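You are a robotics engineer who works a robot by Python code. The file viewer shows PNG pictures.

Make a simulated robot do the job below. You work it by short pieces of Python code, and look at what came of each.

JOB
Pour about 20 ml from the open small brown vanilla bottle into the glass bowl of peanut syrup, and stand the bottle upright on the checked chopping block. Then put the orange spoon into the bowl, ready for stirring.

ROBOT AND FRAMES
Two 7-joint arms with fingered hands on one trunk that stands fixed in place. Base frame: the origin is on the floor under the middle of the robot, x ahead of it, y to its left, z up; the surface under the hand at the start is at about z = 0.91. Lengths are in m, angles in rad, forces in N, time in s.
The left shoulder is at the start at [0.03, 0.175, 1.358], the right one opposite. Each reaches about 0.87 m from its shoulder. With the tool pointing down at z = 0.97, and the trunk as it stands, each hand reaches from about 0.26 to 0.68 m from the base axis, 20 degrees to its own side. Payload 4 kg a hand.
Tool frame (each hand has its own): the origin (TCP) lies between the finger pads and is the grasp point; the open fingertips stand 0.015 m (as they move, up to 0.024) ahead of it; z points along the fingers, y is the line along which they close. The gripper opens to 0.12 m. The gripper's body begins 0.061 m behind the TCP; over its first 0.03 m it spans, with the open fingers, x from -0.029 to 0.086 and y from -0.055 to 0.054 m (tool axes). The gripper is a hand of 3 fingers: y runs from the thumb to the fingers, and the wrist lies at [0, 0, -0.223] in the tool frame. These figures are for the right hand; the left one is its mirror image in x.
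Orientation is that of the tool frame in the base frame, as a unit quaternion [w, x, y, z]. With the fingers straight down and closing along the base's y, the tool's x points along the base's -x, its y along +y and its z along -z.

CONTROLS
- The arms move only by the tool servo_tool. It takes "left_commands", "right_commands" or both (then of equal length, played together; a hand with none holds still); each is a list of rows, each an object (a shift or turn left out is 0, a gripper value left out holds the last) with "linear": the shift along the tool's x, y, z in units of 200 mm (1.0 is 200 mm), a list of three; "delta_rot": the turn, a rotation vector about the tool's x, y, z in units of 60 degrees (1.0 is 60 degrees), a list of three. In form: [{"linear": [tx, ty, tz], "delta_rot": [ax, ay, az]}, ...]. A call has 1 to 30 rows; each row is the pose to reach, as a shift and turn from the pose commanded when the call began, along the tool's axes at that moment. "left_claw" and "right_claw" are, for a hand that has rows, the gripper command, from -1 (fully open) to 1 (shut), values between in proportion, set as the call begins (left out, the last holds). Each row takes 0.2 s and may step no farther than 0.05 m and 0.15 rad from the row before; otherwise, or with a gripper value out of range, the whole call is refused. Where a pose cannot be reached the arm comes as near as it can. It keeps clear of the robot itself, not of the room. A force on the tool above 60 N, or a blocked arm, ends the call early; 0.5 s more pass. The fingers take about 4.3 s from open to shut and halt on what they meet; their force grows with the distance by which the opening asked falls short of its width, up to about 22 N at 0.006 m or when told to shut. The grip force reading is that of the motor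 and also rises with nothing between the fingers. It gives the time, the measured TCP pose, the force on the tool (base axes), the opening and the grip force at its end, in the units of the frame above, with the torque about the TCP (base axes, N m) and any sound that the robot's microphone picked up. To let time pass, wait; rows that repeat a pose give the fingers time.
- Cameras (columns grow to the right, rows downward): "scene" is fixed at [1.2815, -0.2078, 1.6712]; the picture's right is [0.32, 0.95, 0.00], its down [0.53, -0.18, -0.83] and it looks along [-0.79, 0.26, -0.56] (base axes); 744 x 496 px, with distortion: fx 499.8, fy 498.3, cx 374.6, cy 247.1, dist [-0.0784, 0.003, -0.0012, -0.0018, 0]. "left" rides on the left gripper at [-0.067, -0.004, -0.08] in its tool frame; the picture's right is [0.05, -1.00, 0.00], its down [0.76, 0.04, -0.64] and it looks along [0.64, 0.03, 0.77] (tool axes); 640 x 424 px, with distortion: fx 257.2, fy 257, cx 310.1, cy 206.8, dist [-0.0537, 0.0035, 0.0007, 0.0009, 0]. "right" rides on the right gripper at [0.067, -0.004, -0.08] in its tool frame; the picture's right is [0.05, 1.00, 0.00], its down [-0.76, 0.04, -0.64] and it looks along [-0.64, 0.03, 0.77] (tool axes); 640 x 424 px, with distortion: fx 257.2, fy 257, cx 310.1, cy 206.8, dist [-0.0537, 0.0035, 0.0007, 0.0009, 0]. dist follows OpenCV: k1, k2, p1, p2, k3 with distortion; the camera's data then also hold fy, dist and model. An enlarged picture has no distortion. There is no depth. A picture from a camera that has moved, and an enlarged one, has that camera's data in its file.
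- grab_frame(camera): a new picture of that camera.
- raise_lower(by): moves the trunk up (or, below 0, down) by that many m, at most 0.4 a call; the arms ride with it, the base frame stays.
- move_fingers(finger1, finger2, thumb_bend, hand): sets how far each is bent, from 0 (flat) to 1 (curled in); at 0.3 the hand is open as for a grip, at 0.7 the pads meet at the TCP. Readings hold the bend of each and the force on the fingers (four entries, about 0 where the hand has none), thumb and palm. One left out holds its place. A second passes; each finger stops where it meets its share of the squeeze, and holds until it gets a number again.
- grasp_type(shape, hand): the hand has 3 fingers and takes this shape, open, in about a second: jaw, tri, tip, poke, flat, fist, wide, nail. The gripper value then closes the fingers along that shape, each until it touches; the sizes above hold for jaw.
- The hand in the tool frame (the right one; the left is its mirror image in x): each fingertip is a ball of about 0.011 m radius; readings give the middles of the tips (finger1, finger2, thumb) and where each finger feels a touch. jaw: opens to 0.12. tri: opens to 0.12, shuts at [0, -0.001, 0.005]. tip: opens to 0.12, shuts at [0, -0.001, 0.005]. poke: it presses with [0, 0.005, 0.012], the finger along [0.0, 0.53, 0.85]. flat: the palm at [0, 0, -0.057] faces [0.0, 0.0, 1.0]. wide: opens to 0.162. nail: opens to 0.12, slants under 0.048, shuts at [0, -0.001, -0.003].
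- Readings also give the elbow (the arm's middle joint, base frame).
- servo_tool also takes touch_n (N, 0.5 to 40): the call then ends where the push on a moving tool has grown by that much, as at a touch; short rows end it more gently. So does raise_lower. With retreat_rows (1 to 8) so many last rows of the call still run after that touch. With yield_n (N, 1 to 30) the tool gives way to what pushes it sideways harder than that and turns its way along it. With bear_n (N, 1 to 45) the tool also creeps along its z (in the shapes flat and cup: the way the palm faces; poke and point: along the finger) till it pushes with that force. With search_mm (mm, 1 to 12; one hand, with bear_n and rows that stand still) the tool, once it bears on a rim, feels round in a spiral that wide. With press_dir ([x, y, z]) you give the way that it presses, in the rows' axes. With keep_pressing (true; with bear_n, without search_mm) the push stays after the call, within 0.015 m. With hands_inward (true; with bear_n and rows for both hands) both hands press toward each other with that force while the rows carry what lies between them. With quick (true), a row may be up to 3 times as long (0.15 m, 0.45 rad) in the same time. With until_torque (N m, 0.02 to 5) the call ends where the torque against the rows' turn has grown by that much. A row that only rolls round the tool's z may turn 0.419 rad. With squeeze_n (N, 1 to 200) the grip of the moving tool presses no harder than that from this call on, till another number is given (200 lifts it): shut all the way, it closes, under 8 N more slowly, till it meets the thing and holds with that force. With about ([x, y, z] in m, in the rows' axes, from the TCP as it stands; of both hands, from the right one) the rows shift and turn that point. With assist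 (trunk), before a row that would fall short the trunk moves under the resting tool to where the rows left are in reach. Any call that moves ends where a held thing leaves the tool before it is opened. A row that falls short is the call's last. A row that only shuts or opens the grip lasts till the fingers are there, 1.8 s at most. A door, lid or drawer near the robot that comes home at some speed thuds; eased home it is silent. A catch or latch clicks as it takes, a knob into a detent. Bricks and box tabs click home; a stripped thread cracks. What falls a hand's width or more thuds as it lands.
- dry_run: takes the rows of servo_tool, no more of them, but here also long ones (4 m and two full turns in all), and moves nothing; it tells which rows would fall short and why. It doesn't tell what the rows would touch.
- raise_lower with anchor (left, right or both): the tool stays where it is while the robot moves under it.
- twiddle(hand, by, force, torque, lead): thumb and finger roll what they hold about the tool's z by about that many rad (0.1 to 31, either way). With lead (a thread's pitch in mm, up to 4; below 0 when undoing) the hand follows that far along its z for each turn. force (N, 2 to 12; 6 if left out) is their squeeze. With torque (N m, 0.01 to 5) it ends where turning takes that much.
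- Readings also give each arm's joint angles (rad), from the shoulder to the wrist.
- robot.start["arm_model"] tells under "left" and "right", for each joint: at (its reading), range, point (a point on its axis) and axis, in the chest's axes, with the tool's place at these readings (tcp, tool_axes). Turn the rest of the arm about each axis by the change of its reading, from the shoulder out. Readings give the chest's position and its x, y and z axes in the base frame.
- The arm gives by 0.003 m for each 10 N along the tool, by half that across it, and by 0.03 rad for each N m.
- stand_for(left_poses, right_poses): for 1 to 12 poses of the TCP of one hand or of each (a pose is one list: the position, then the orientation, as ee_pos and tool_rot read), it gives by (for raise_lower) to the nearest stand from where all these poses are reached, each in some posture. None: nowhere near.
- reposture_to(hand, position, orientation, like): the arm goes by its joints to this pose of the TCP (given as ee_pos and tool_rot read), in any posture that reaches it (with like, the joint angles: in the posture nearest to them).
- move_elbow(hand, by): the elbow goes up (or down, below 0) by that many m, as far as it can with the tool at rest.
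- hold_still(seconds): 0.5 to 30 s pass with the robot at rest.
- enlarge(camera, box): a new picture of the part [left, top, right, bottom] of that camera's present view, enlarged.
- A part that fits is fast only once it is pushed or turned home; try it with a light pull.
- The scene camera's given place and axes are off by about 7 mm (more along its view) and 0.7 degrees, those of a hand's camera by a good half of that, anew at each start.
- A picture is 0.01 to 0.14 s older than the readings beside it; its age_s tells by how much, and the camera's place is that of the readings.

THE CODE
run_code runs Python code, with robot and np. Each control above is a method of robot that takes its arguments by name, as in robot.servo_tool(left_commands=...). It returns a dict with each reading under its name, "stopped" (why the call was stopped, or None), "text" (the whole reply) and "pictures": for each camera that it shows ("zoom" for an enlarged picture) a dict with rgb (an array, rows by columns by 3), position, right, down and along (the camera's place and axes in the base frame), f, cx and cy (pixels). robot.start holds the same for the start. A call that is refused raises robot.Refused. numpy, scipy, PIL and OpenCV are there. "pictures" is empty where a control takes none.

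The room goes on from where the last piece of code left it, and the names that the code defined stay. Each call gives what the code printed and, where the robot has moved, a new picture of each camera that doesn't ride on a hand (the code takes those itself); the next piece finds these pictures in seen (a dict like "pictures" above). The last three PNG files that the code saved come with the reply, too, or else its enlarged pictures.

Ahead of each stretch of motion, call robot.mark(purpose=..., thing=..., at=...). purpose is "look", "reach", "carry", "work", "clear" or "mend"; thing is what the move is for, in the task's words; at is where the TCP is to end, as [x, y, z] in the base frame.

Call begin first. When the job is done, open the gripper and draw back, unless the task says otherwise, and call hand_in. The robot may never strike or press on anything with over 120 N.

Request:
begin()

```text
The code runs in /workdir/runs/start0.
time_s: 0.0
left_ee_pos: [0.371, 0.3137, 1.4256]
left_tool_rot: [0.001, -0.001, 1.0, 0.0]
left_force: [-0.3, -0.7, -0.2]
left_wrist_torque: [-0.02, 0.0, 0.01]
left_opening: 0.12
left_grasp_force: 0.1
left_shape: jaw
left_bend: [0.3, 0.3, 0.3]
left_finger forces: [0.0, 0.0, 0.0, 0.1, 0.0, 0.1]
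left_fingertips: [[-0.0152, 0.0716, 0.0046], [0.0148, 0.071, 0.0054], [0.0003, -0.0715, 0.0031]]
left_joint angles: [0.113, -0.01, 0.023, 1.737, -0.354, 1.393, 1.539]
left_elbow: [0.0627, 0.2912, 1.669]
right_ee_pos: [0.4969, -0.1091, 1.419]
right_tool_rot: [0.0, 0.0, 1.0, 0.0]
right_force: [-1.0, 0.8, 0.2]
right_wrist_torque: [0.01, -0.02, 0.01]
right_opening: 0.1201
right_grasp_force: 0.0
right_shape: jaw
right_bend: [0.3, 0.3, 0.3]
right_finger forces: [0.0, 0.0, 0.1, 0.0, 0.0, 0.0]
right_fingertips: [[0.0146, 0.0702, 0.0051], [-0.0154, 0.0705, 0.0046], [-0.0001, -0.0726, 0.0027]]
right_joint angles: [-0.456, 0.483, -0.194, 1.325, -0.248, 1.445, -1.246]
right_elbow: [0.1991, -0.1999, 1.6435]
trunk travel left (down, up): [-0.42, 0.12]
chest position: [0.0003, 0.0004, 1.3577]
chest axes: [[1.0, 0.0, -0.0003], [0.0, 1.0, 0.0], [0.0003, 0.0, 1.0]]
at 0 s; pictures: scene
```

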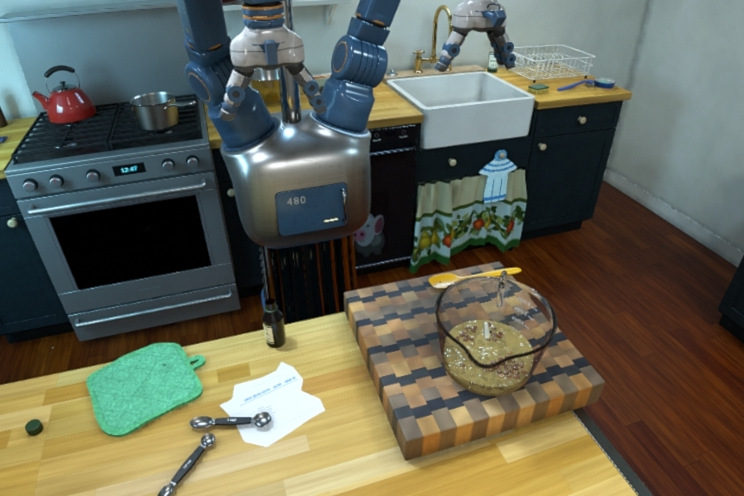

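```python
from PIL import Image
import cv2, json
print(robot.start.keys())
s=robot.start['pictures']['scene']
print({k:v for k,v in s.items() if k!='rgb'})
print(json.dumps(robot.start['arm_model'],default=lambda o:o.tolist()))
def save(p,name): Image.fromarray(p['rgb']).save(name)
r=robot.enlarge(camera='scene',box=[410,240,580,410]); z1=r['pictures']['zoom']; save(z1,'z1.png'); print(r['text'])
print({k:v for k,v in z1.items() if k!='rgb'}, z1['rgb'].shape)
r=robot.enlarge(camera='scene',box=[230,280,320,360]); z2=r['pictures']['zoom']; save(z2,'z2.png')
print({k:v for k,v in z2.items() if k!='rgb'}, z2['rgb'].shape)
```

```text
dict_keys(['stopped', 'text', 'time_s', 'left_ee_pos', 'left_tool_rot', 'left_force', 'left_wrist_torque', 'left_opening', 'left_grasp_force', 'left_shape', 'left_bend', 'left_finger forces', 'left_fingertips', 'left_joint angles', 'left_elbow', 'right_ee_pos', 'right_tool_rot', 'right_force', 'right_wrist_torque', 'right_opening', 'right_grasp_force', 'right_shape', 'right_bend', 'right_finger forces', 'right_fingertips', 'right_joint angles', 'right_elbow', 'trunk travel left (down, up)', 'chest position', 'chest axes', 'pictures', 'arm_model'])
{'position': array([ 1.2815, -0.2078,  1.6712]), 'right': array([0.3184, 0.9479, 0.    ]), 'down': array([ 0.5278, -0.1773, -0.8306]), 'along': array([-0.7874,  0.2645, -0.5568]), 'f': 499.8, 'cx': 374.6, 'cy': 247.1, 'fy': 498.3, 'dist': array([-0.0784,  0.003 , -0.0012, -0.0018,  0.    ]), 'model': 'radial', 'age_s': 0.047}
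{"left": {"at": [0.1138, -0.00977, 0.02251, 1.73643, -0.35395, 1.39312, 1.53868], "range": [[-2.25147, 2.25147], [-1.46608, 2.05949], [-2.56563, 2.56563], [0.03491, 2.56563], [-2.86234, 2.86234], [-2.00713, 2.00713], [-3.00197, 3.00197]], "point": [[0.0296, 0.1201, -0.1501], [0.0296, 0.175, 0.0002], [0.0286, 0.2091, 0.094], [0.062, 0.2919, 0.3122], [0.1643, 0.3077, 0.3281], [0.3698, 0.3143, 0.2912], [0.3699, 0.3143, 0.2212]], "axis": [[-0.0003, 0.3429, 0.9394], [-0.1135, 0.9333, -0.3407], [0.0101, -0.3418, -0.9397], [-0.0911, 0.9355, -0.3413], [-0.9838, -0.0315, 0.1764], [-0.032, 0.9995, 0.0], [-0.0004, 0.0, 1.0]], "slides": [false, false, false, false, false, false, false], "tcp": [0.3699, 0.3143, 0.0686], "tool_axes": [[-1.0, 0.0001, -0.0004], [0.0001, 1.0, 0.0], [0.0004, 0.0, -1.0]]}, "right": {"at": [-0.45553, 0.48293, -0.19286, 1.32505, -0.24871, 1.44443, -1.24669], "range": [[-2.25147, 2.25147], [-1.46608, 2.05949], [-2.56563, 2.56563], [0.03491, 2.56563], [-2.86234, 2.86234], [-2.00713, 2.00713], [-3.00197, 3.00197]], "point": [[0.0296, -0.1202, -0.1501], [0.0296, -0.1751, 0.0002], [0.0712, -0.1862, 0.0903], [0.1994, -0.1995, 0.2876], [0.2988, -0.1755, 0.3099], [0.4953, -0.1095, 0.2837], [0.4953, -0.1095, 0.2137]], "axis": [[0.0003, 0.3429, -0.9394], [-0.44, 0.8436, 0.3078], [0.4167, -0.1119, 0.9022], [-0.2793, 0.9286, 0.2442], [0.9405, 0.3159, -0.1256], [-0.3184, 0.948, 0.0], [0.0004, 0.0002, -1.0]], "slides": [false, false, false, false, false, false, false], "tcp": [0.4954, -0.1095, 0.0611], "tool_axes": [[-1.0, 0.0, -0.0004], [0.0, 1.0, 0.0002], [0.0004, 0.0002, -1.0]]}}
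2.86 times; it has an f, cx and cy of its own
{'position': array([ 1.2815, -0.2078,  1.6712]), 'right': array([0.3184, 0.9479, 0.    ]), 'down': array([ 0.5278, -0.1773, -0.8306]), 'along': array([-0.7874,  0.2645, -0.5568]), 'f': 1430.0, 'cx': 19.6, 'cy': 20.3, 'age_s': 0.047} (500, 744, 3)
{'position': array([ 1.2815, -0.2078,  1.6712]), 'right': array([0.3184, 0.9479, 0.    ]), 'down': array([ 0.5278, -0.1773, -0.8306]), 'along': array([-0.7874,  0.2645, -0.5568]), 'f': 3068.2, 'cx': 987.5, 'cy': -202.8, 'age_s': 0.047} (500, 744, 3)
at 0 s; pictures: z1.png, z2.png
```

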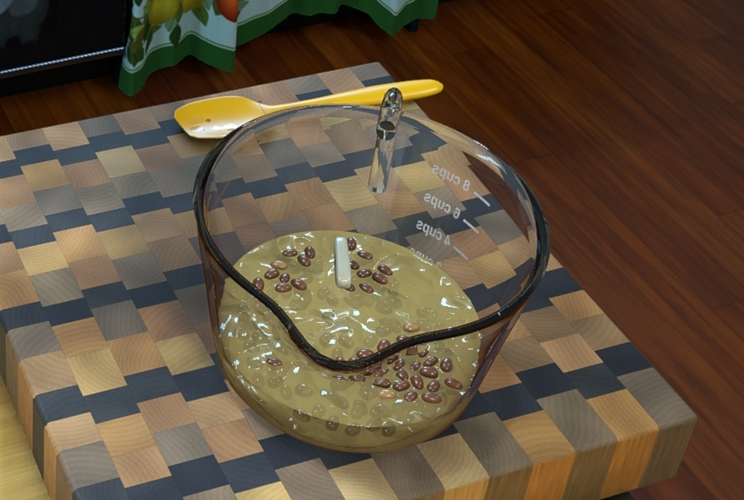

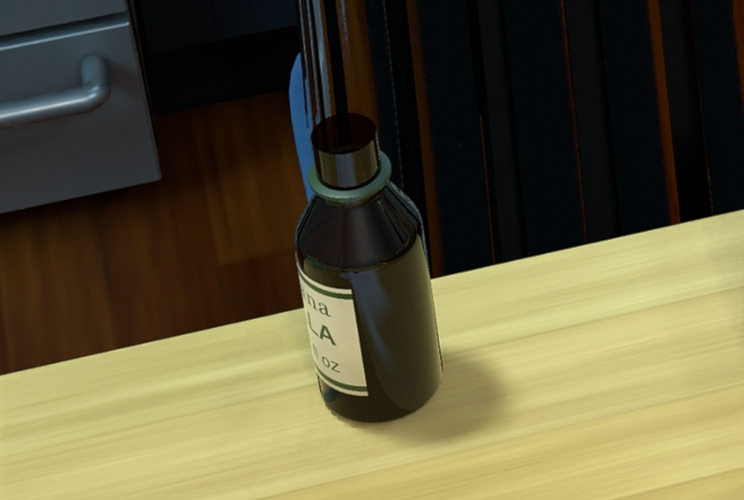

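```python
L0=robot.grab_frame(camera='left')['pictures']['left']; save(L0,'L0.png')
R0=robot.grab_frame(camera='right')['pictures']['right']; save(R0,'R0.png')
print({k:v for k,v in L0.items() if k!='rgb'})
print({k:v for k,v in R0.items() if k!='rgb'})
```

```text
{'position': array([0.4379, 0.3104, 1.5051]), 'right': array([-5.500e-02, -9.985e-01,  7.000e-04]), 'down': array([-0.7641,  0.0425,  0.6437]), 'along': array([-0.6427,  0.0349, -0.7653]), 'f': 257.2, 'cx': 310.1, 'cy': 206.8, 'fy': 257.0, 'dist': array([-0.0537,  0.0035,  0.0007,  0.0009,  0.    ]), 'model': 'radial', 'age_s': 0.039}
{'position': array([ 0.4293, -0.1138,  1.4965]), 'right': array([-5.260e-02,  9.986e-01,  7.000e-04]), 'down': array([0.7648, 0.0398, 0.6431]), 'along': array([ 0.6422,  0.0344, -0.7658]), 'f': 257.2, 'cx': 310.1, 'cy': 206.8, 'fy': 257.0, 'dist': array([-0.0537,  0.0035,  0.0007,  0.0009,  0.    ]), 'model': 'radial', 'age_s': 0.048}
at 0 s; pictures: L0.png, R0.png
```

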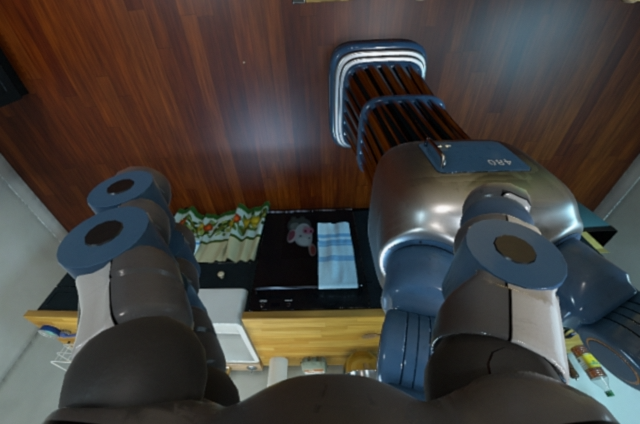

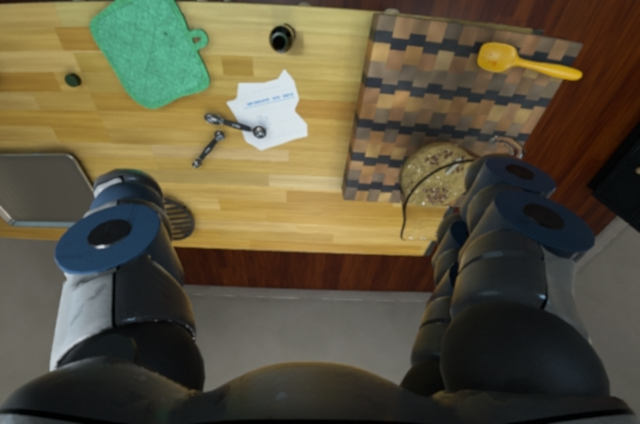

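```python
from scipy.spatial.transform import Rotation as Rot, Slerp
def ray(p,u,v):
    fx=p['f']; fy=p.get('fy',fx)
    if 'dist' in p and p['dist'] is not None:
        K=np.array([[fx,0,p['cx']],[0,fy,p['cy']],[0,0,1]])
        x,y=cv2.undistortPointsIter(np.array([[[u,v]]],float),K,np.array(p['dist'],float),None,None,(3,100,1e-9))[0,0]
    else:
        x=(u-p['cx'])/fx; y=(v-p['cy'])/fy
    d=x*np.array(p['right'])+y*np.array(p['down'])+np.array(p['along'])
    return np.array(p['position']),d/np.linalg.norm(d)
def proj(p,X):
    X=np.atleast_2d(X)-np.array(p['position'])
    c=np.stack([X@np.array(p['right']),X@np.array(p['down']),X@np.array(p['along'])],1)
    fx=p['f']; fy=p.get('fy',fx)
    K=np.array([[fx,0,p['cx']],[0,fy,p['cy']],[0,0,1.]])
    d=np.array(p['dist'],float) if 'dist' in p else np.zeros(5)
    return cv2.projectPoints(c,np.zeros(3),np.zeros(3),K,d)[0][:,0,:]
def onz(p,u,v,z):
    o,d=ray(p,u,v); return o+d*(z-o[2])/d[2]
def tri(*obs):
    A=np.zeros((3,3)); b=np.zeros(3); rs=[]
    for p,u,v in obs:
        o,d=ray(p,u,v); M=np.eye(3)-np.outer(d,d); A+=M; b+=M@o; rs.append((o,M))
    X=np.linalg.solve(A,b)
    return X.round(4),[round(float(np.linalg.norm(M@(X-o))),4) for o,M in rs]
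def zoom(cam,box,name):
    p=robot.enlarge(camera=cam,box=box)['pictures']['zoom']; save(p,name); return p
rz1=zoom('right',[250,15,320,62],'rz1.png')
rz2=zoom('right',[455,10,600,106],'rz2.png')
rz3=zoom('right',[330,110,540,250],'rz3.png')
```

```text
at 0 s; pictures: rz1.png, rz2.png, rz3.png
```

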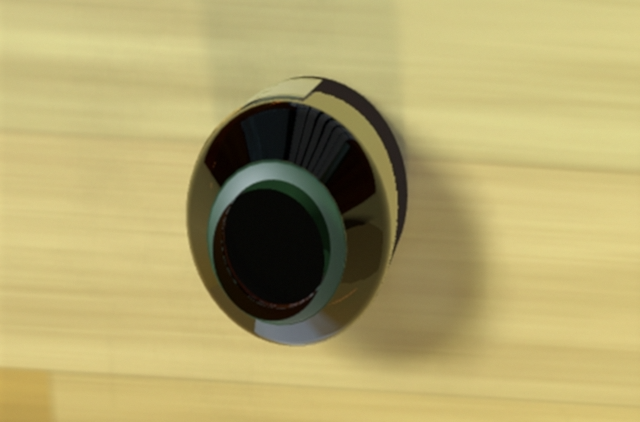

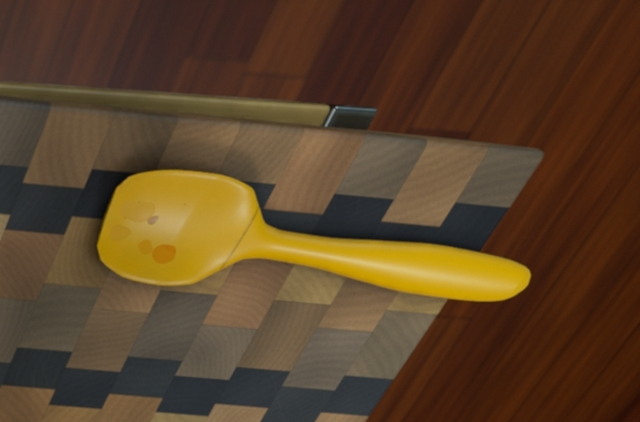

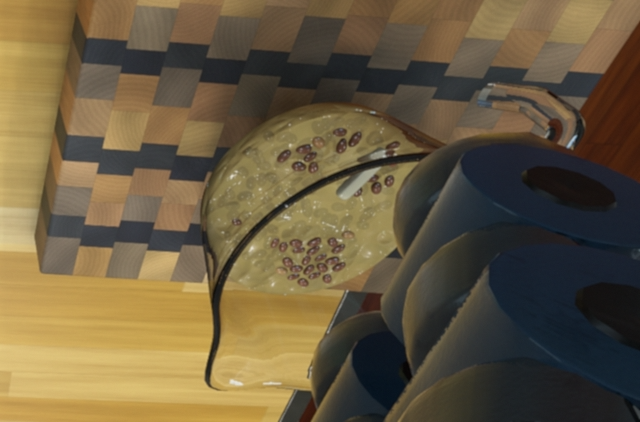

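```python
print('mouth',tri((z2,344,133),(rz1,270,254)))
print('bottom on .91',onz(z2,382,382,0.91))
print('block corner near right',tri((z1,380,62),(rz2,544,150)))
print('block corner near left',tri((s,344,293),(R0,374,12)))
print('block corner far left',tri((s,405,441),(rz3,45,273)))
print('spoon tip',tri((z1,443,87),(rz2,531,275)))
print('spoon neck',tri((z1,265,108),(rz2,262,240)))
print('spoon end',tri((z1,178,122),(rz2,103,222)))
print('spout',tri((z1,335,367),(rz3,213,387)))
z3=zoom('scene',[420,250,530,310],'z3.png')
z4=zoom('scene',[240,290,310,355],'z4.png')
z5=zoom('scene',[330,250,620,470],'z5.png')
```

```text
mouth (array([ 0.4882, -0.1609,  1.0259]), [0.0008, 0.0008])
bottom on .91 [ 0.48355126 -0.16134606  0.91      ]
block corner near right (array([0.4507, 0.3899, 0.9727]), [0.0009, 0.0009])
block corner near left (array([ 0.4409, -0.0014,  0.9684]), [0.0044, 0.0044])
block corner far left (array([ 0.8393, -0.0041,  0.9725]), [0.0036, 0.0036])
spoon tip (array([0.5001, 0.4199, 0.9754]), [0.0004, 0.0004])
spoon neck (array([0.491 , 0.2646, 0.9873]), [0.0032, 0.0032])
spoon end (array([0.4878, 0.1889, 0.9874]), [0.0004, 0.0004])
spout (array([0.841 , 0.1153, 1.1051]), [0.0014, 0.0014])
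at 0 s; pictures: z3.png, z4.png, z5.png
```

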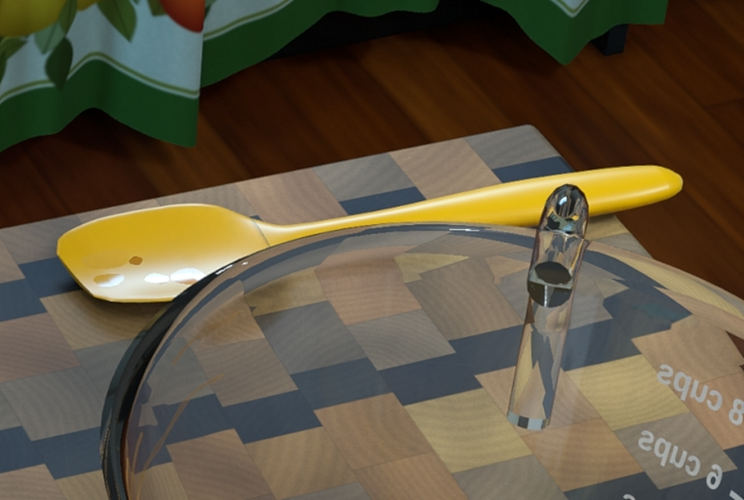

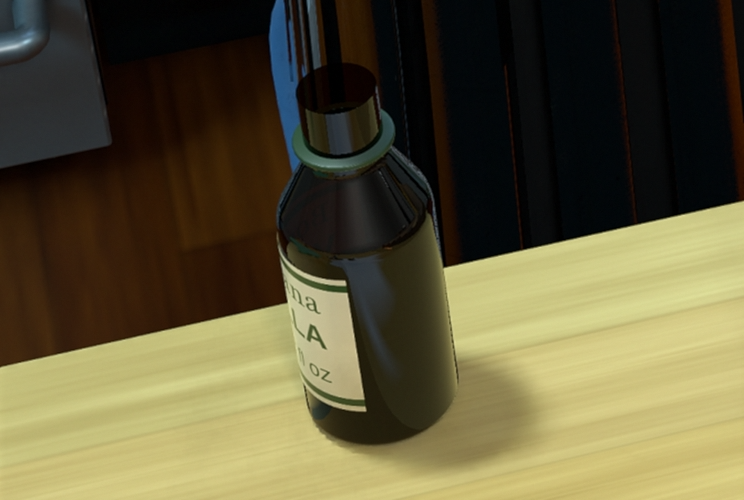

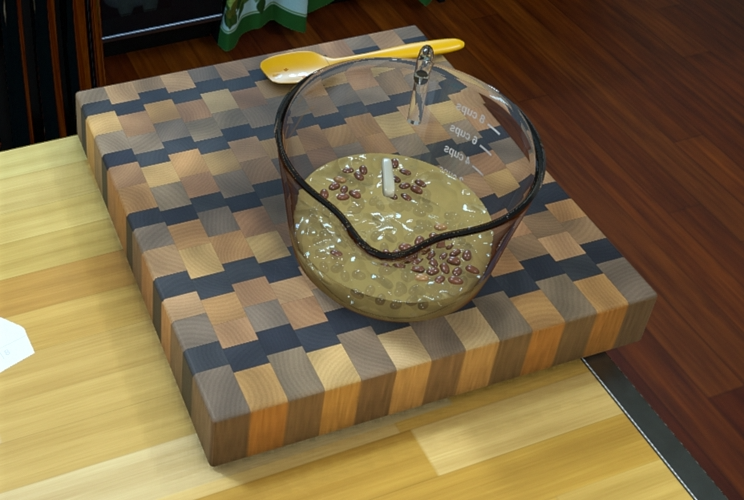

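```python
def gam(p,name,g=0.45,crop=None,sc=1):
    a=(255*(p['rgb']/255.)**g).astype(np.uint8)
    im=Image.fromarray(a)
    if crop: im=im.crop(crop)
    if sc!=1: im=im.resize((int(im.width*sc),int(im.height*sc)),Image.LANCZOS)
    im.save(name)
gam(z4,'g1.png',0.45,(220,40,520,470),2)
gam(rz1,'g2.png',0.45,(150,50,450,370),2.5)
# bowl rim fit
pts=[(198,205),(205,170),(225,140),(260,118),(300,107),(345,105),(430,124),(480,150),(520,185),(540,220),(544,250),(535,282),(510,308),(470,326),(205,235),(225,265)]
pts2=[(420,157),(380,163),(340,176),(300,197),(270,219),(245,245),(225,272)]
from scipy.optimize import least_squares
def res(q):
    cx,cy,z,r=q
    return [np.hypot(*(onz(z1,u,v,z)[:2]-[cx,cy]))-r for u,v in pts]+[np.hypot(*(onz(rz3,u,v,z)[:2]-[cx,cy]))-r for u,v in pts2]
o=least_squares(res,[0.73,0.19,1.11,0.1]); print(o.x,np.round(o.fun,4))
```

```text
[0.73765907 0.19266963 1.10518449 0.10074879] [-0.0006 -0.0015  0.0001  0.0013  0.0018  0.0014 -0.0011 -0.0019 -0.0012
 -0.0006 -0.0001  0.001   0.0012  0.0005  0.0006  0.0012  0.0013  0.0007
  0.     -0.0009 -0.0013 -0.0017 -0.0002]
at 0 s; pictures: g1.png, g2.png
```

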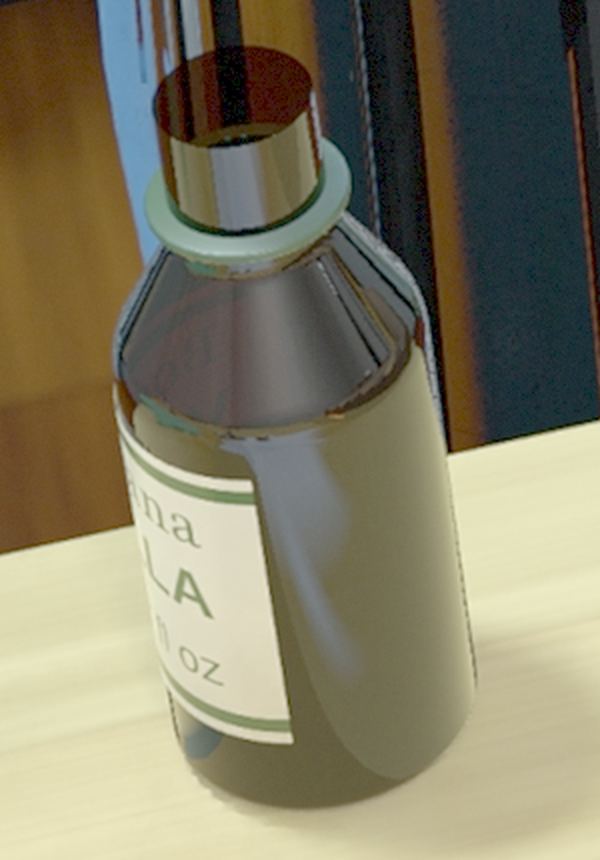

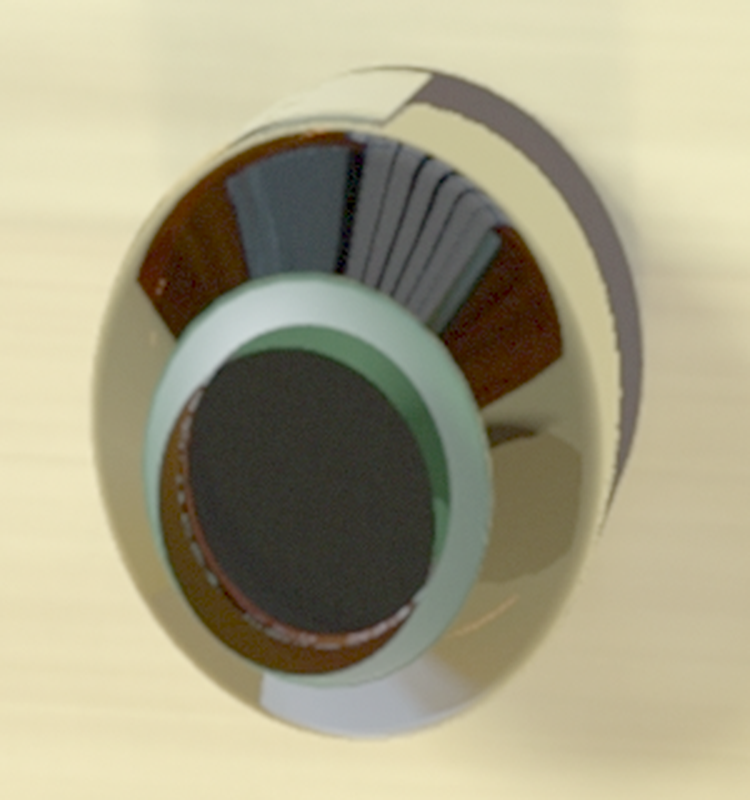

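```python
def avgzoom(cam,box,n=8):
    ps=[robot.enlarge(camera=cam,box=box)['pictures']['zoom'] for i in range(n)]
    a=np.mean([p['rgb'].astype(float) for p in ps],0)
    print('noise',np.std(ps[0]['rgb'].astype(float)-ps[1]['rgb']))
    p=dict(ps[0]); p['f32']=a; return p
import time
t=time.time()
za=avgzoom('scene',[240,290,310,355],10); print(time.time()-t)
def stretch(p,name,crop,sc=2,hi=70,g=0.8,lo=0):
    a=p.get('f32',p['rgb'].astype(float))[crop[1]:crop[3],crop[0]:crop[2]]
    a=cv2.resize(a,None,fx=sc,fy=sc,interpolation=cv2.INTER_CUBIC)
    Image.fromarray((255*np.clip((a-lo)/(hi-lo),0,1)**g).astype(np.uint8)).save(name)
stretch(za,'g1.png',(240,40,480,460),2.4,70)
a=za['f32'][40:460,240:480]; d=a[...,0]-a[...,1]
Image.fromarray(np.clip(128+cv2.resize(d,None,fx=2.4,fy=2.4)*12,0,255).astype(np.uint8)).save('g2.png')
```

```text
noise 1.0948487909270301
4.564394950866699
at 0 s; pictures: g1.png, g2.png
```

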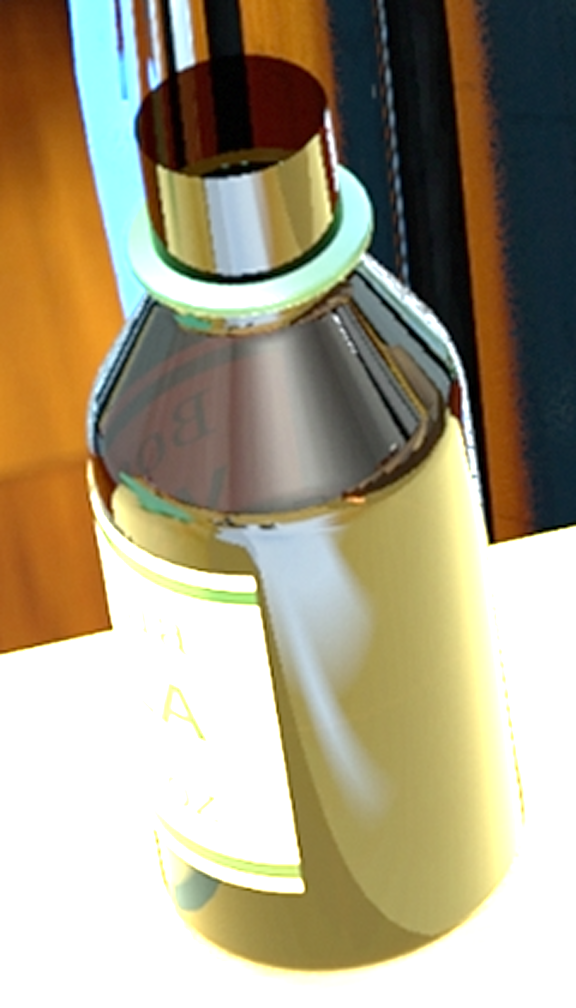

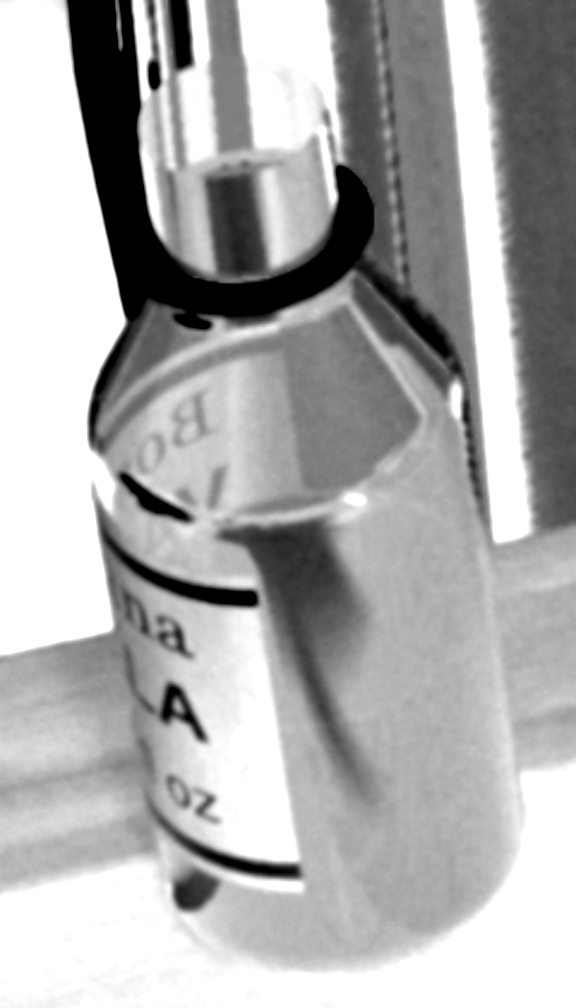

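```python
B0=np.array([0.4882,-0.1609])
def circ(c,z,r,n=90):
    t=np.linspace(0,2*np.pi,n); return np.stack([c[0]+r*np.cos(t),c[1]+r*np.sin(t),np.full(n,z)],1)
def g2z(u,v): return (240+(u+.5)/2.4-.5,40+(v+.5)/2.4-.5)
def fitring(p,pts,c,z0=0.98,r0=0.02):
    f=lambda q:[np.hypot(*(onz(p,u,v,q[0])[:2]-c))-q[1] for u,v in pts]
    o=least_squares(f,[z0,r0]); return o.x.round(4),np.abs(o.fun).max().round(4)
mouth=[g2z(*q) for q in [(136,125),(150,90),(190,63),(240,54),(290,61),(322,85),(326,115),(305,150),(260,172),(210,177),(160,163)]]
f=lambda q:[np.hypot(*(onz(za,u,v,1.0259)[:2]-q[:2]))-q[2] for u,v in mouth]
o=least_squares(f,[*B0,0.012]); print(o.x,np.abs(o.fun).max()); Bs=o.x[:2]
print('shoulder',fitring(za,[g2z(*q) for q in [(90,440),(110,490),(160,517),(230,528),(300,520),(370,500),(430,457),(462,400)]],Bs))
print('bottom',fitring(za,[g2z(*q) for q in [(180,910),(230,952),(310,971),(390,963),(460,928),(510,870)]],Bs,0.91))
print('label top',fitring(za,[g2z(*q) for q in [(97,505),(130,542),(190,567),(256,576)]],Bs))
print('collar',fitring(za,[g2z(*q) for q in [(131,250),(150,292),(200,312),(260,311),(320,289),(362,250),(373,210),(360,178)]],Bs,1.0,.015))
a=za['f32']; d=cv2.GaussianBlur(a[...,0]-1.0*a[...,1],(0,0),0.7)[180:450,260:470]
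sc=4
im=np.clip((cv2.resize(d,None,fx=sc,fy=sc,interpolation=cv2.INTER_CUBIC)-1)*36,0,255).astype(np.uint8)
Image.fromarray(im).save('g1.png')
im=cv2.cvtColor(im,cv2.COLOR_GRAY2RGB)
for z,c in [(0.94,(255,0,0)),(0.95,(0,255,0)),(0.96,(0,0,255))]:
    q=(proj(za,circ(Bs,z,0.021))-[260,180]+.5)*sc
    cv2.polylines(im,[q.astype(np.int32)],True,c,1)
Image.fromarray(im).save('g2.png')
```

```text
[ 0.48802102 -0.16182196  0.01051221] 0.00029058474982843197
shoulder (array([0.9842, 0.021 ]), np.float64(0.0006))
bottom (array([0.9148, 0.02  ]), np.float64(0.0004))
label top (array([0.9777, 0.0214]), np.float64(0.0002))
collar (array([1.0092, 0.0136]), np.float64(0.0006))
at 0 s; pictures: g1.png, g2.png
```

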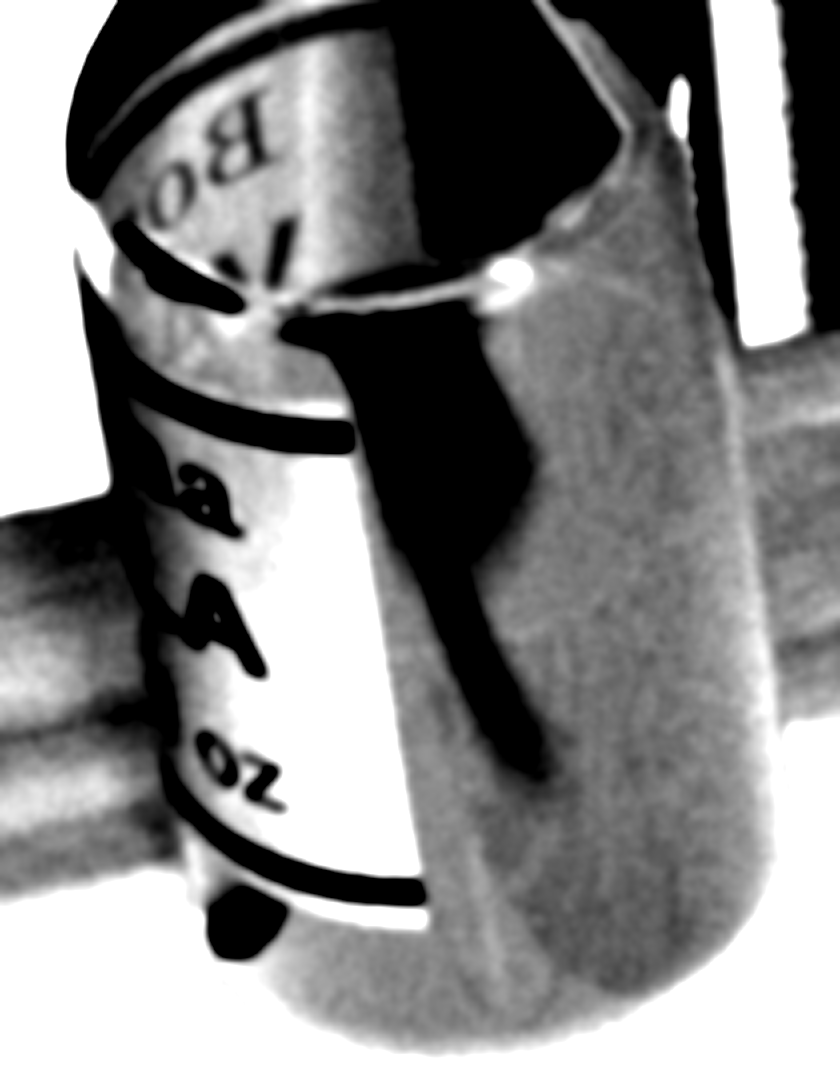

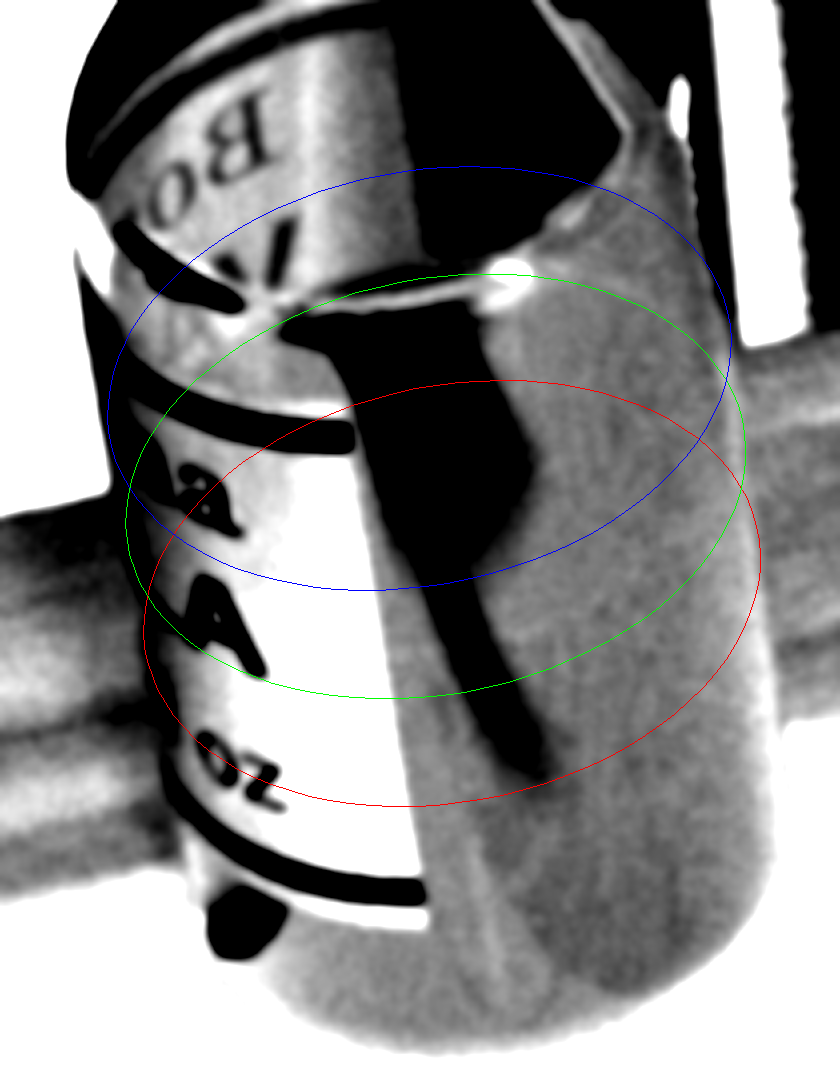

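```python
za=avgzoom('scene',[240,290,310,355],50)
a=za['f32'][180:450,260:470]
d=a[...,0]-a[...,1]
d=cv2.GaussianBlur(d,(0,0),0.7)-cv2.GaussianBlur(d,(0,0),4)
l=a.mean(2); l=cv2.GaussianBlur(l,(0,0),0.7)-cv2.GaussianBlur(l,(0,0),3)
sc=4
Image.fromarray(np.clip(128+cv2.resize(d,None,fx=sc,fy=sc,interpolation=cv2.INTER_CUBIC)*200,0,255).astype(np.uint8)).save('g1.png')
Image.fromarray(np.clip(128+cv2.resize(l,None,fx=sc,fy=sc,interpolation=cv2.INTER_CUBIC)*150,0,255).astype(np.uint8)).save('g2.png')
print('white thing',tri((z1,341,240),(rz3,383,153)),tri((z1,344,284),(rz3,341,194)))
AM=robot.start['arm_model']
def q2R(q): return Rot.from_quat([q[1],q[2],q[3],q[0]]).as_matrix()
def R2q(R): x,y,z,w=Rot.from_matrix(R).as_quat(); return [float(w),float(x),float(y),float(z)]
def fk(h,q,chest=(0,0,1.3577),full=False):
    m=AM[h]; R=np.eye(3); t=np.zeros(3); P=[]
    for i in range(7):
        p=np.array(m['point'][i]); ax=np.array(m['axis'][i]); ax=ax/np.linalg.norm(ax)
        P.append(R@p+t+chest)
        Ri=Rot.from_rotvec(ax*(q[i]-m['at'][i])).as_matrix()
        t=t+R@(p-Ri@p); R=R@Ri
    out=(R@np.array(m['tcp'])+t+chest, R@np.array(m['tool_axes']).T)
    return out+(np.array(P),) if full else out
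def ik(h,p,R,q0,chest=(0,0,1.3577),w=0.003):
    rg=np.array(AM[h]['range'])
    def f(q):
        pp,RR=fk(h,q,chest)
        return np.r_[pp-p,0.2*Rot.from_matrix(RR@R.T).as_rotvec(),w*(q-q0)]
    o=least_squares(f,np.clip(q0,rg[:,0]+1e-3,rg[:,1]-1e-3),bounds=(rg[:,0],rg[:,1]))
    return o.x,np.linalg.norm(o.fun[:6])
def Rside(yaw,pitch=0,roll=0):
    y,p=np.radians([yaw,pitch])
    z=np.array([np.cos(y)*np.cos(p),np.sin(y)*np.cos(p),-np.sin(p)])
    x=np.array([np.cos(y)*np.sin(p),np.sin(y)*np.sin(p),np.cos(p)])
    R=np.stack([x,np.cross(z,x),z],1)
    return Rot.from_rotvec(-np.radians(roll)*np.array([np.cos(y),np.sin(y),0])).as_matrix()@R
np.set_printoptions(precision=4,suppress=True,linewidth=160)
rng=np.random.default_rng(0)
def sols(h,p,R,n=14,chest=(0,0,1.3577)):
    rg=np.array(AM[h]['range'])
    for i in range(n):
        q,e=ik(h,np.array(p),R,rng.uniform(rg[:,0],rg[:,1])*0.8,chest,w=0.0005)
        if e<2e-3: print(q.round(2),fk(h,q,chest,True)[2][3].round(2))
print('grasp'); sols('right',[0.488,-0.161,0.96],Rside(25,10))
print('pour'); sols('right',[0.72,0.09,1.18],Rside(25,10,90))
```

```text
noise 1.0955877445778879
white thing (array([0.6788, 0.2194, 1.0211]), [0.0005, 0.0005]) (array([0.7149, 0.2023, 1.0203]), [0.0003, 0.0003])
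grasp
[ 0.03  1.66 -0.59  1.82  2.69  1.81 -1.5 ] [ 0.36 -0.18  1.29]
[ 0.71  1.47  0.06  1.82 -1.01 -1.28  1.07] [ 0.28 -0.38  1.28]
[ 1.5   1.85  0.8   1.82 -1.42 -0.39  0.65] [ 0.08 -0.43  1.14]
[ 1.24  1.64  0.56  1.82 -1.29 -0.74  0.79] [ 0.16 -0.44  1.2 ]
[ 1.06  1.55  0.39  1.82  1.94  0.94 -2.26] [ 0.2  -0.43  1.24]
[ 0.75  1.47  0.1   1.82 -1.03 -1.25  1.05] [ 0.28 -0.39  1.28]
[ 1.2   1.62  0.52  1.82 -1.27 -0.79  0.81] [ 0.17 -0.44  1.21]
[ 1.15  1.59  0.47  1.82 -1.24 -0.85  0.84] [ 0.18 -0.44  1.22]
pour
[ 0.07  1.48  0.54  1.33 -0.21 -1.02 -0.79] [ 0.36 -0.18  1.36]
[ 0.39  1.85  1.19  1.33 -0.49 -0.83 -1.41] [ 0.33 -0.22  1.23]
[-0.38  1.39 -0.16  1.33  0.1  -1.05 -0.22] [ 0.34 -0.07  1.42]
[-0.3   1.39 -0.04  1.33  0.05 -1.05 -0.32] [ 0.35 -0.09  1.42]
[ 0.44  2.06  1.46  1.33 -0.56 -0.72 -1.7 ] [ 0.31 -0.21  1.18]
[ 0.03  1.46  0.48  1.33 -0.18 -1.03 -0.74] [ 0.36 -0.17  1.36]
[-0.06  1.42  0.33  1.33 -0.12 -1.04 -0.62] [ 0.36 -0.15  1.38]
[-0.49  1.42 -0.33  1.33  0.18 -1.03 -0.09] [ 0.33 -0.04  1.42]
[ 0.4   1.88  1.23  1.33 -0.5  -0.82 -1.45] [ 0.33 -0.22  1.22]
[-0.32  1.39 -0.07  1.33  0.06 -1.05 -0.3 ] [ 0.35 -0.09  1.42]
[-0.11  1.4   0.25  1.33 -0.08 -1.05 -0.55] [ 0.36 -0.14  1.39]
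at 0 s; pictures: g1.png, g2.png
```

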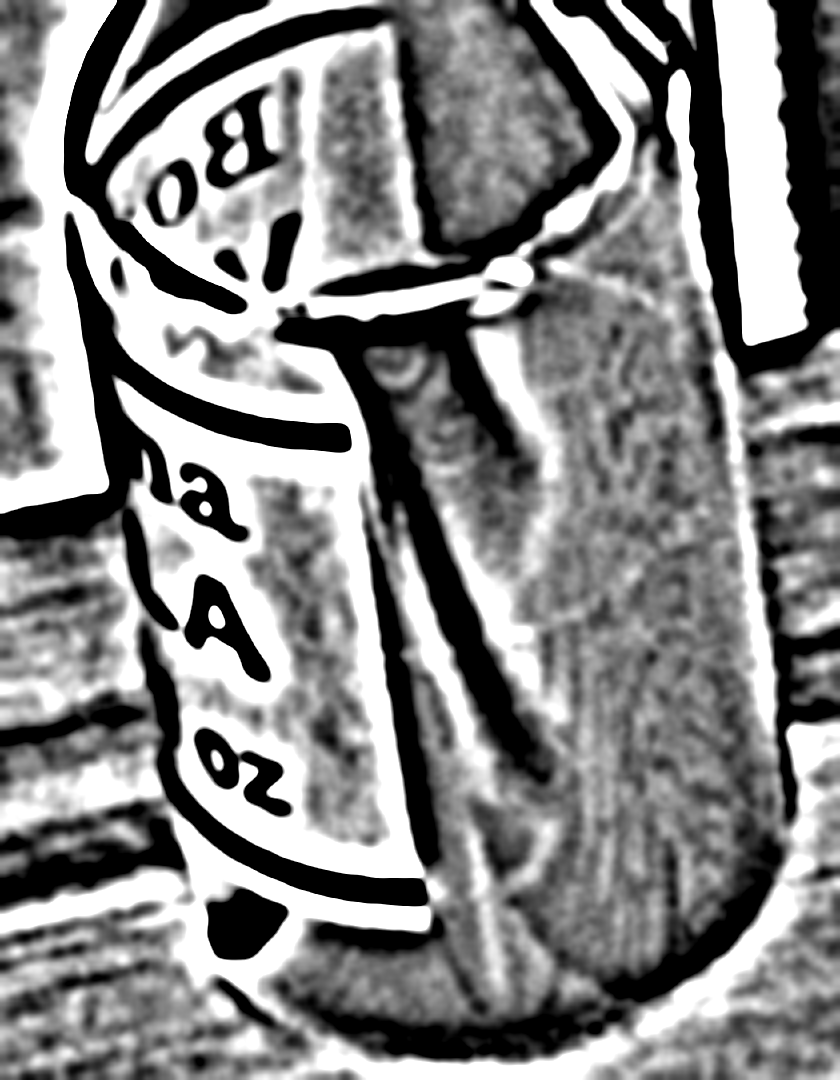

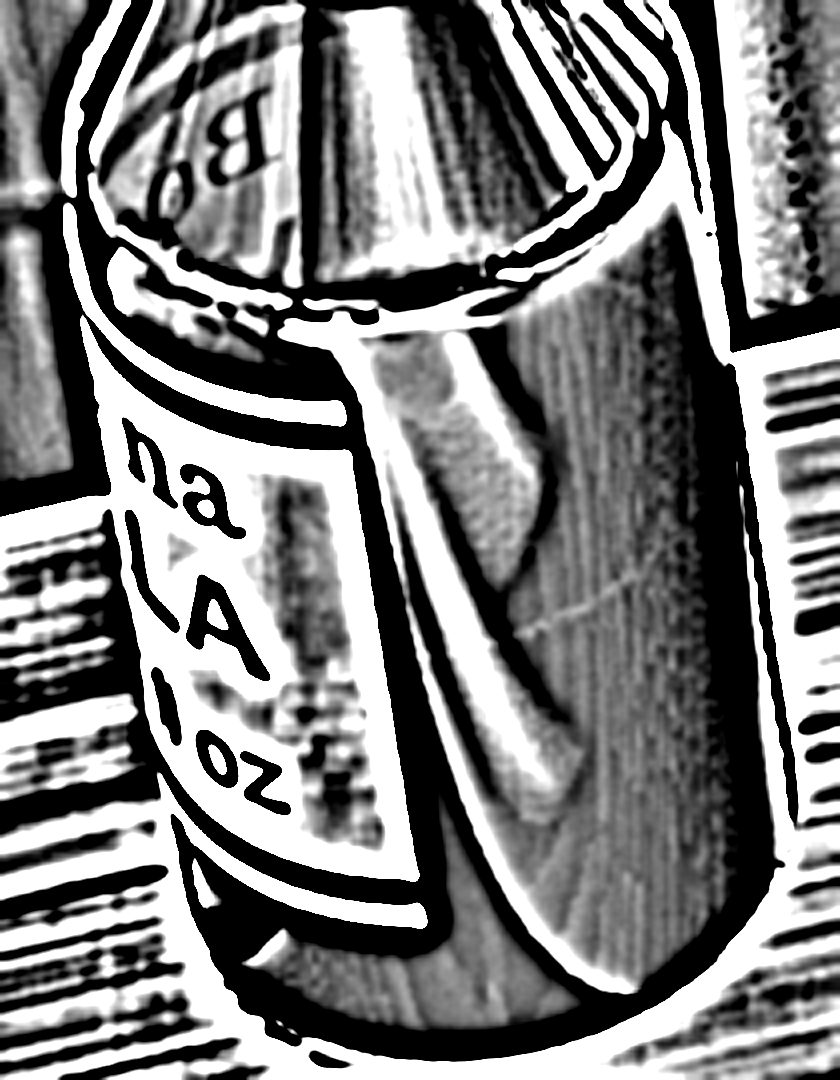

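```python
g4=lambda u,v:(260+(u+.5)/4-.5,180+(v+.5)/4-.5)
print('level',fitring(za,[g4(*q) for q in [(520,635),(570,616),(620,587),(665,550),(560,268),(610,282),(655,305)]],Bs,0.95))
h1=zoom('scene',[195,0,345,125],'h1.png')
h2=zoom('scene',[420,0,540,85],'h2.png')
h3=zoom('scene',[450,310,540,375],'h3.png')
for u,v in [(0,384),(100,365),(200,344),(340,313)]: print(onz(s,u,v,0.913))
print('syrup',fitring(z1,[(218,300),(240,258),(300,232),(360,233),(420,258),(465,300),(481,345),(465,395),(420,423),(360,427),(290,405),(240,360)],np.array([0.7377,0.1927]),1.01,0.08))
print('base',fitring(z1,[(255,412),(300,441),(360,452),(420,444),(450,425)],np.array([0.7377,0.1927]),0.98,0.08))
```

```text
level (array([0.9526, 0.0198]), np.float64(0.0001))
[ 0.4406 -0.716   0.913 ]
[ 0.4443 -0.5211  0.913 ]
[ 0.4439 -0.3186  0.913 ]
[ 0.4407 -0.0085  0.913 ]
syrup (array([1.0121, 0.0828]), np.float64(0.0039))
base (array([0.985 , 0.0807]), np.float64(0.0009))
at 0 s; pictures: h1.png, h2.png, h3.png
```

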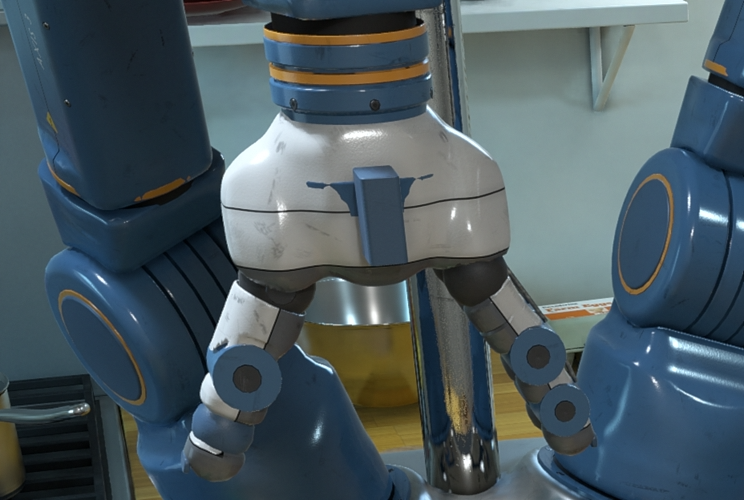

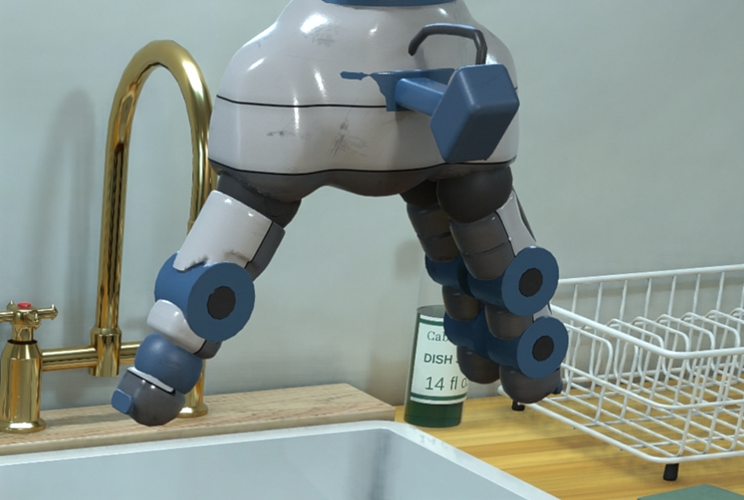

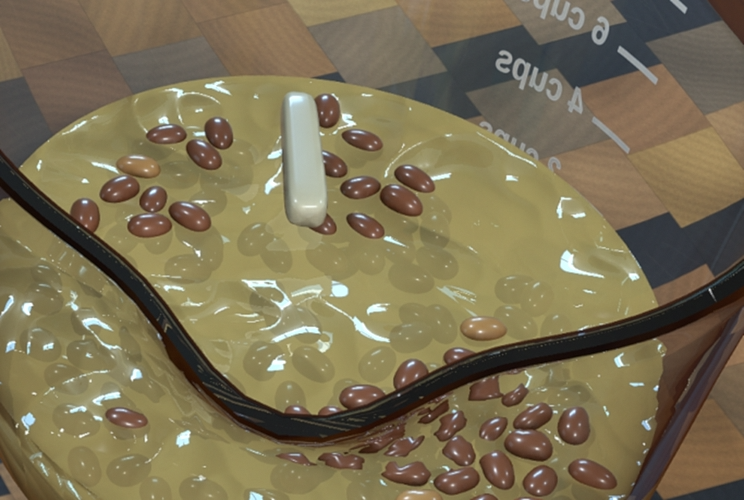

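```python
def cavity(rb=0.0198,rn=0.009,z0=0.003,zs=0.072,zn=0.092,H=0.114,d=0.0005):
    xs=np.arange(-0.021,0.021,d)+d/2; zz=np.arange(z0,H,d)+d/2
    X,Z=np.meshgrid(xs,zz); r=np.interp(Z,[0,zs,zn,H],[rb,rb,rn,rn])
    W=2*np.sqrt(np.clip(r*r-X*X,0,None))*d*d*1e6
    return X,Z,W,rn,H
def kept(th,cav,head=0):
    X,Z,W,rn,H=cav; t=np.radians(th)
    h=(Z-H)*np.cos(t)-(X-rn)*np.sin(t)
    return (W*np.clip((head-h)/0.0005+0.5,0,1)).sum()
cav=cavity(); print('full',cav[2].sum(),'now',cav[2][cav[1]<0.0406].sum())
for th in [70,74,76,78,80,81,82,83,84,85,86,87,88,89,90,92,95]: print(th,round(kept(th,cav),1),round(kept(th,cav,0.002),1),round(kept(th,cavity(rn=0.0105)),1))
qs=np.array(robot.start['right_joint angles'])
Rg=Rside(12,5); Pg=np.array([0.488,-0.1612,0.957]); Ppre=Pg-0.085*Rg[:,2]+[0,0,0.03]
qpre,e=ik('right',Ppre,Rg,np.array([1.1,1.55,0.4,1.9,-1.2,-0.94,0.88])); print(qpre,e)
for t in np.linspace(0,1,11):
    p,R,P=fk('right',qs+t*(qpre-qs),full=True); print(p.round(3),R[:,2].round(2),'elb',P[3].round(2),'wr',P[5].round(2))
```

```text
full 104.24779471553529 now 46.19691443264095
70 88.9 92.7 87.1
74 80.7 85.9 77.7
76 74.7 80.8 71.1
78 67.6 74.2 63.5
80 59.9 66.8 55.6
81 55.9 62.9 51.5
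82 51.9 58.9 47.5
83 47.8 54.9 43.4
84 43.8 50.9 39.4
85 39.8 46.8 35.4
86 35.8 42.8 31.5
87 31.9 38.8 27.7
88 28.1 34.8 23.9
89 24.4 30.9 20.3
90 20.8 27.1 16.9
92 14.1 19.8 10.6
95 5.9 10.3 3.4
[ 1.2904  1.5943  0.3407  2.0977 -1.2046 -1.2149  0.5963] 3.436692309728456e-05
[ 0.495 -0.11   1.419] [-0.  0. -1.] elb [ 0.2  -0.2   1.65] wr [ 0.5  -0.11  1.64]
[ 0.543 -0.15   1.323] [ 0.06 -0.04 -1.  ] elb [ 0.24 -0.21  1.62] wr [ 0.53 -0.14  1.54]
[ 0.567 -0.19   1.224] [ 0.1  -0.05 -0.99] elb [ 0.27 -0.23  1.58] wr [ 0.54 -0.18  1.45]
[ 0.568 -0.222  1.128] [ 0.15 -0.01 -0.99] elb [ 0.3  -0.26  1.54] wr [ 0.53 -0.22  1.35]
[ 0.549 -0.238  1.041] [ 0.2   0.08 -0.98] elb [ 0.31 -0.3   1.49] wr [ 0.5  -0.26  1.26]
[ 0.517 -0.235  0.97 ] [ 0.27  0.21 -0.94] elb [ 0.31 -0.34  1.45] wr [ 0.46 -0.28  1.18]
[ 0.481 -0.217  0.923] [ 0.37  0.35 -0.86] elb [ 0.3  -0.37  1.4 ] wr [ 0.4  -0.29  1.11]
[ 0.449 -0.19   0.904] [ 0.51  0.46 -0.73] elb [ 0.27 -0.41  1.35] wr [ 0.34 -0.29  1.07]
[ 0.428 -0.166  0.914] [ 0.68  0.5  -0.54] elb [ 0.23 -0.43  1.3 ] wr [ 0.28 -0.28  1.03]
[ 0.416 -0.16   0.947] [ 0.85  0.42 -0.31] elb [ 0.19 -0.45  1.25] wr [ 0.23 -0.25  1.02]
[ 0.405 -0.179  0.994] [ 0.97  0.21 -0.09] elb [ 0.13 -0.46  1.21] wr [ 0.19 -0.22  1.01]
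at 0 s; pictures: none, as the robot has not moved
```

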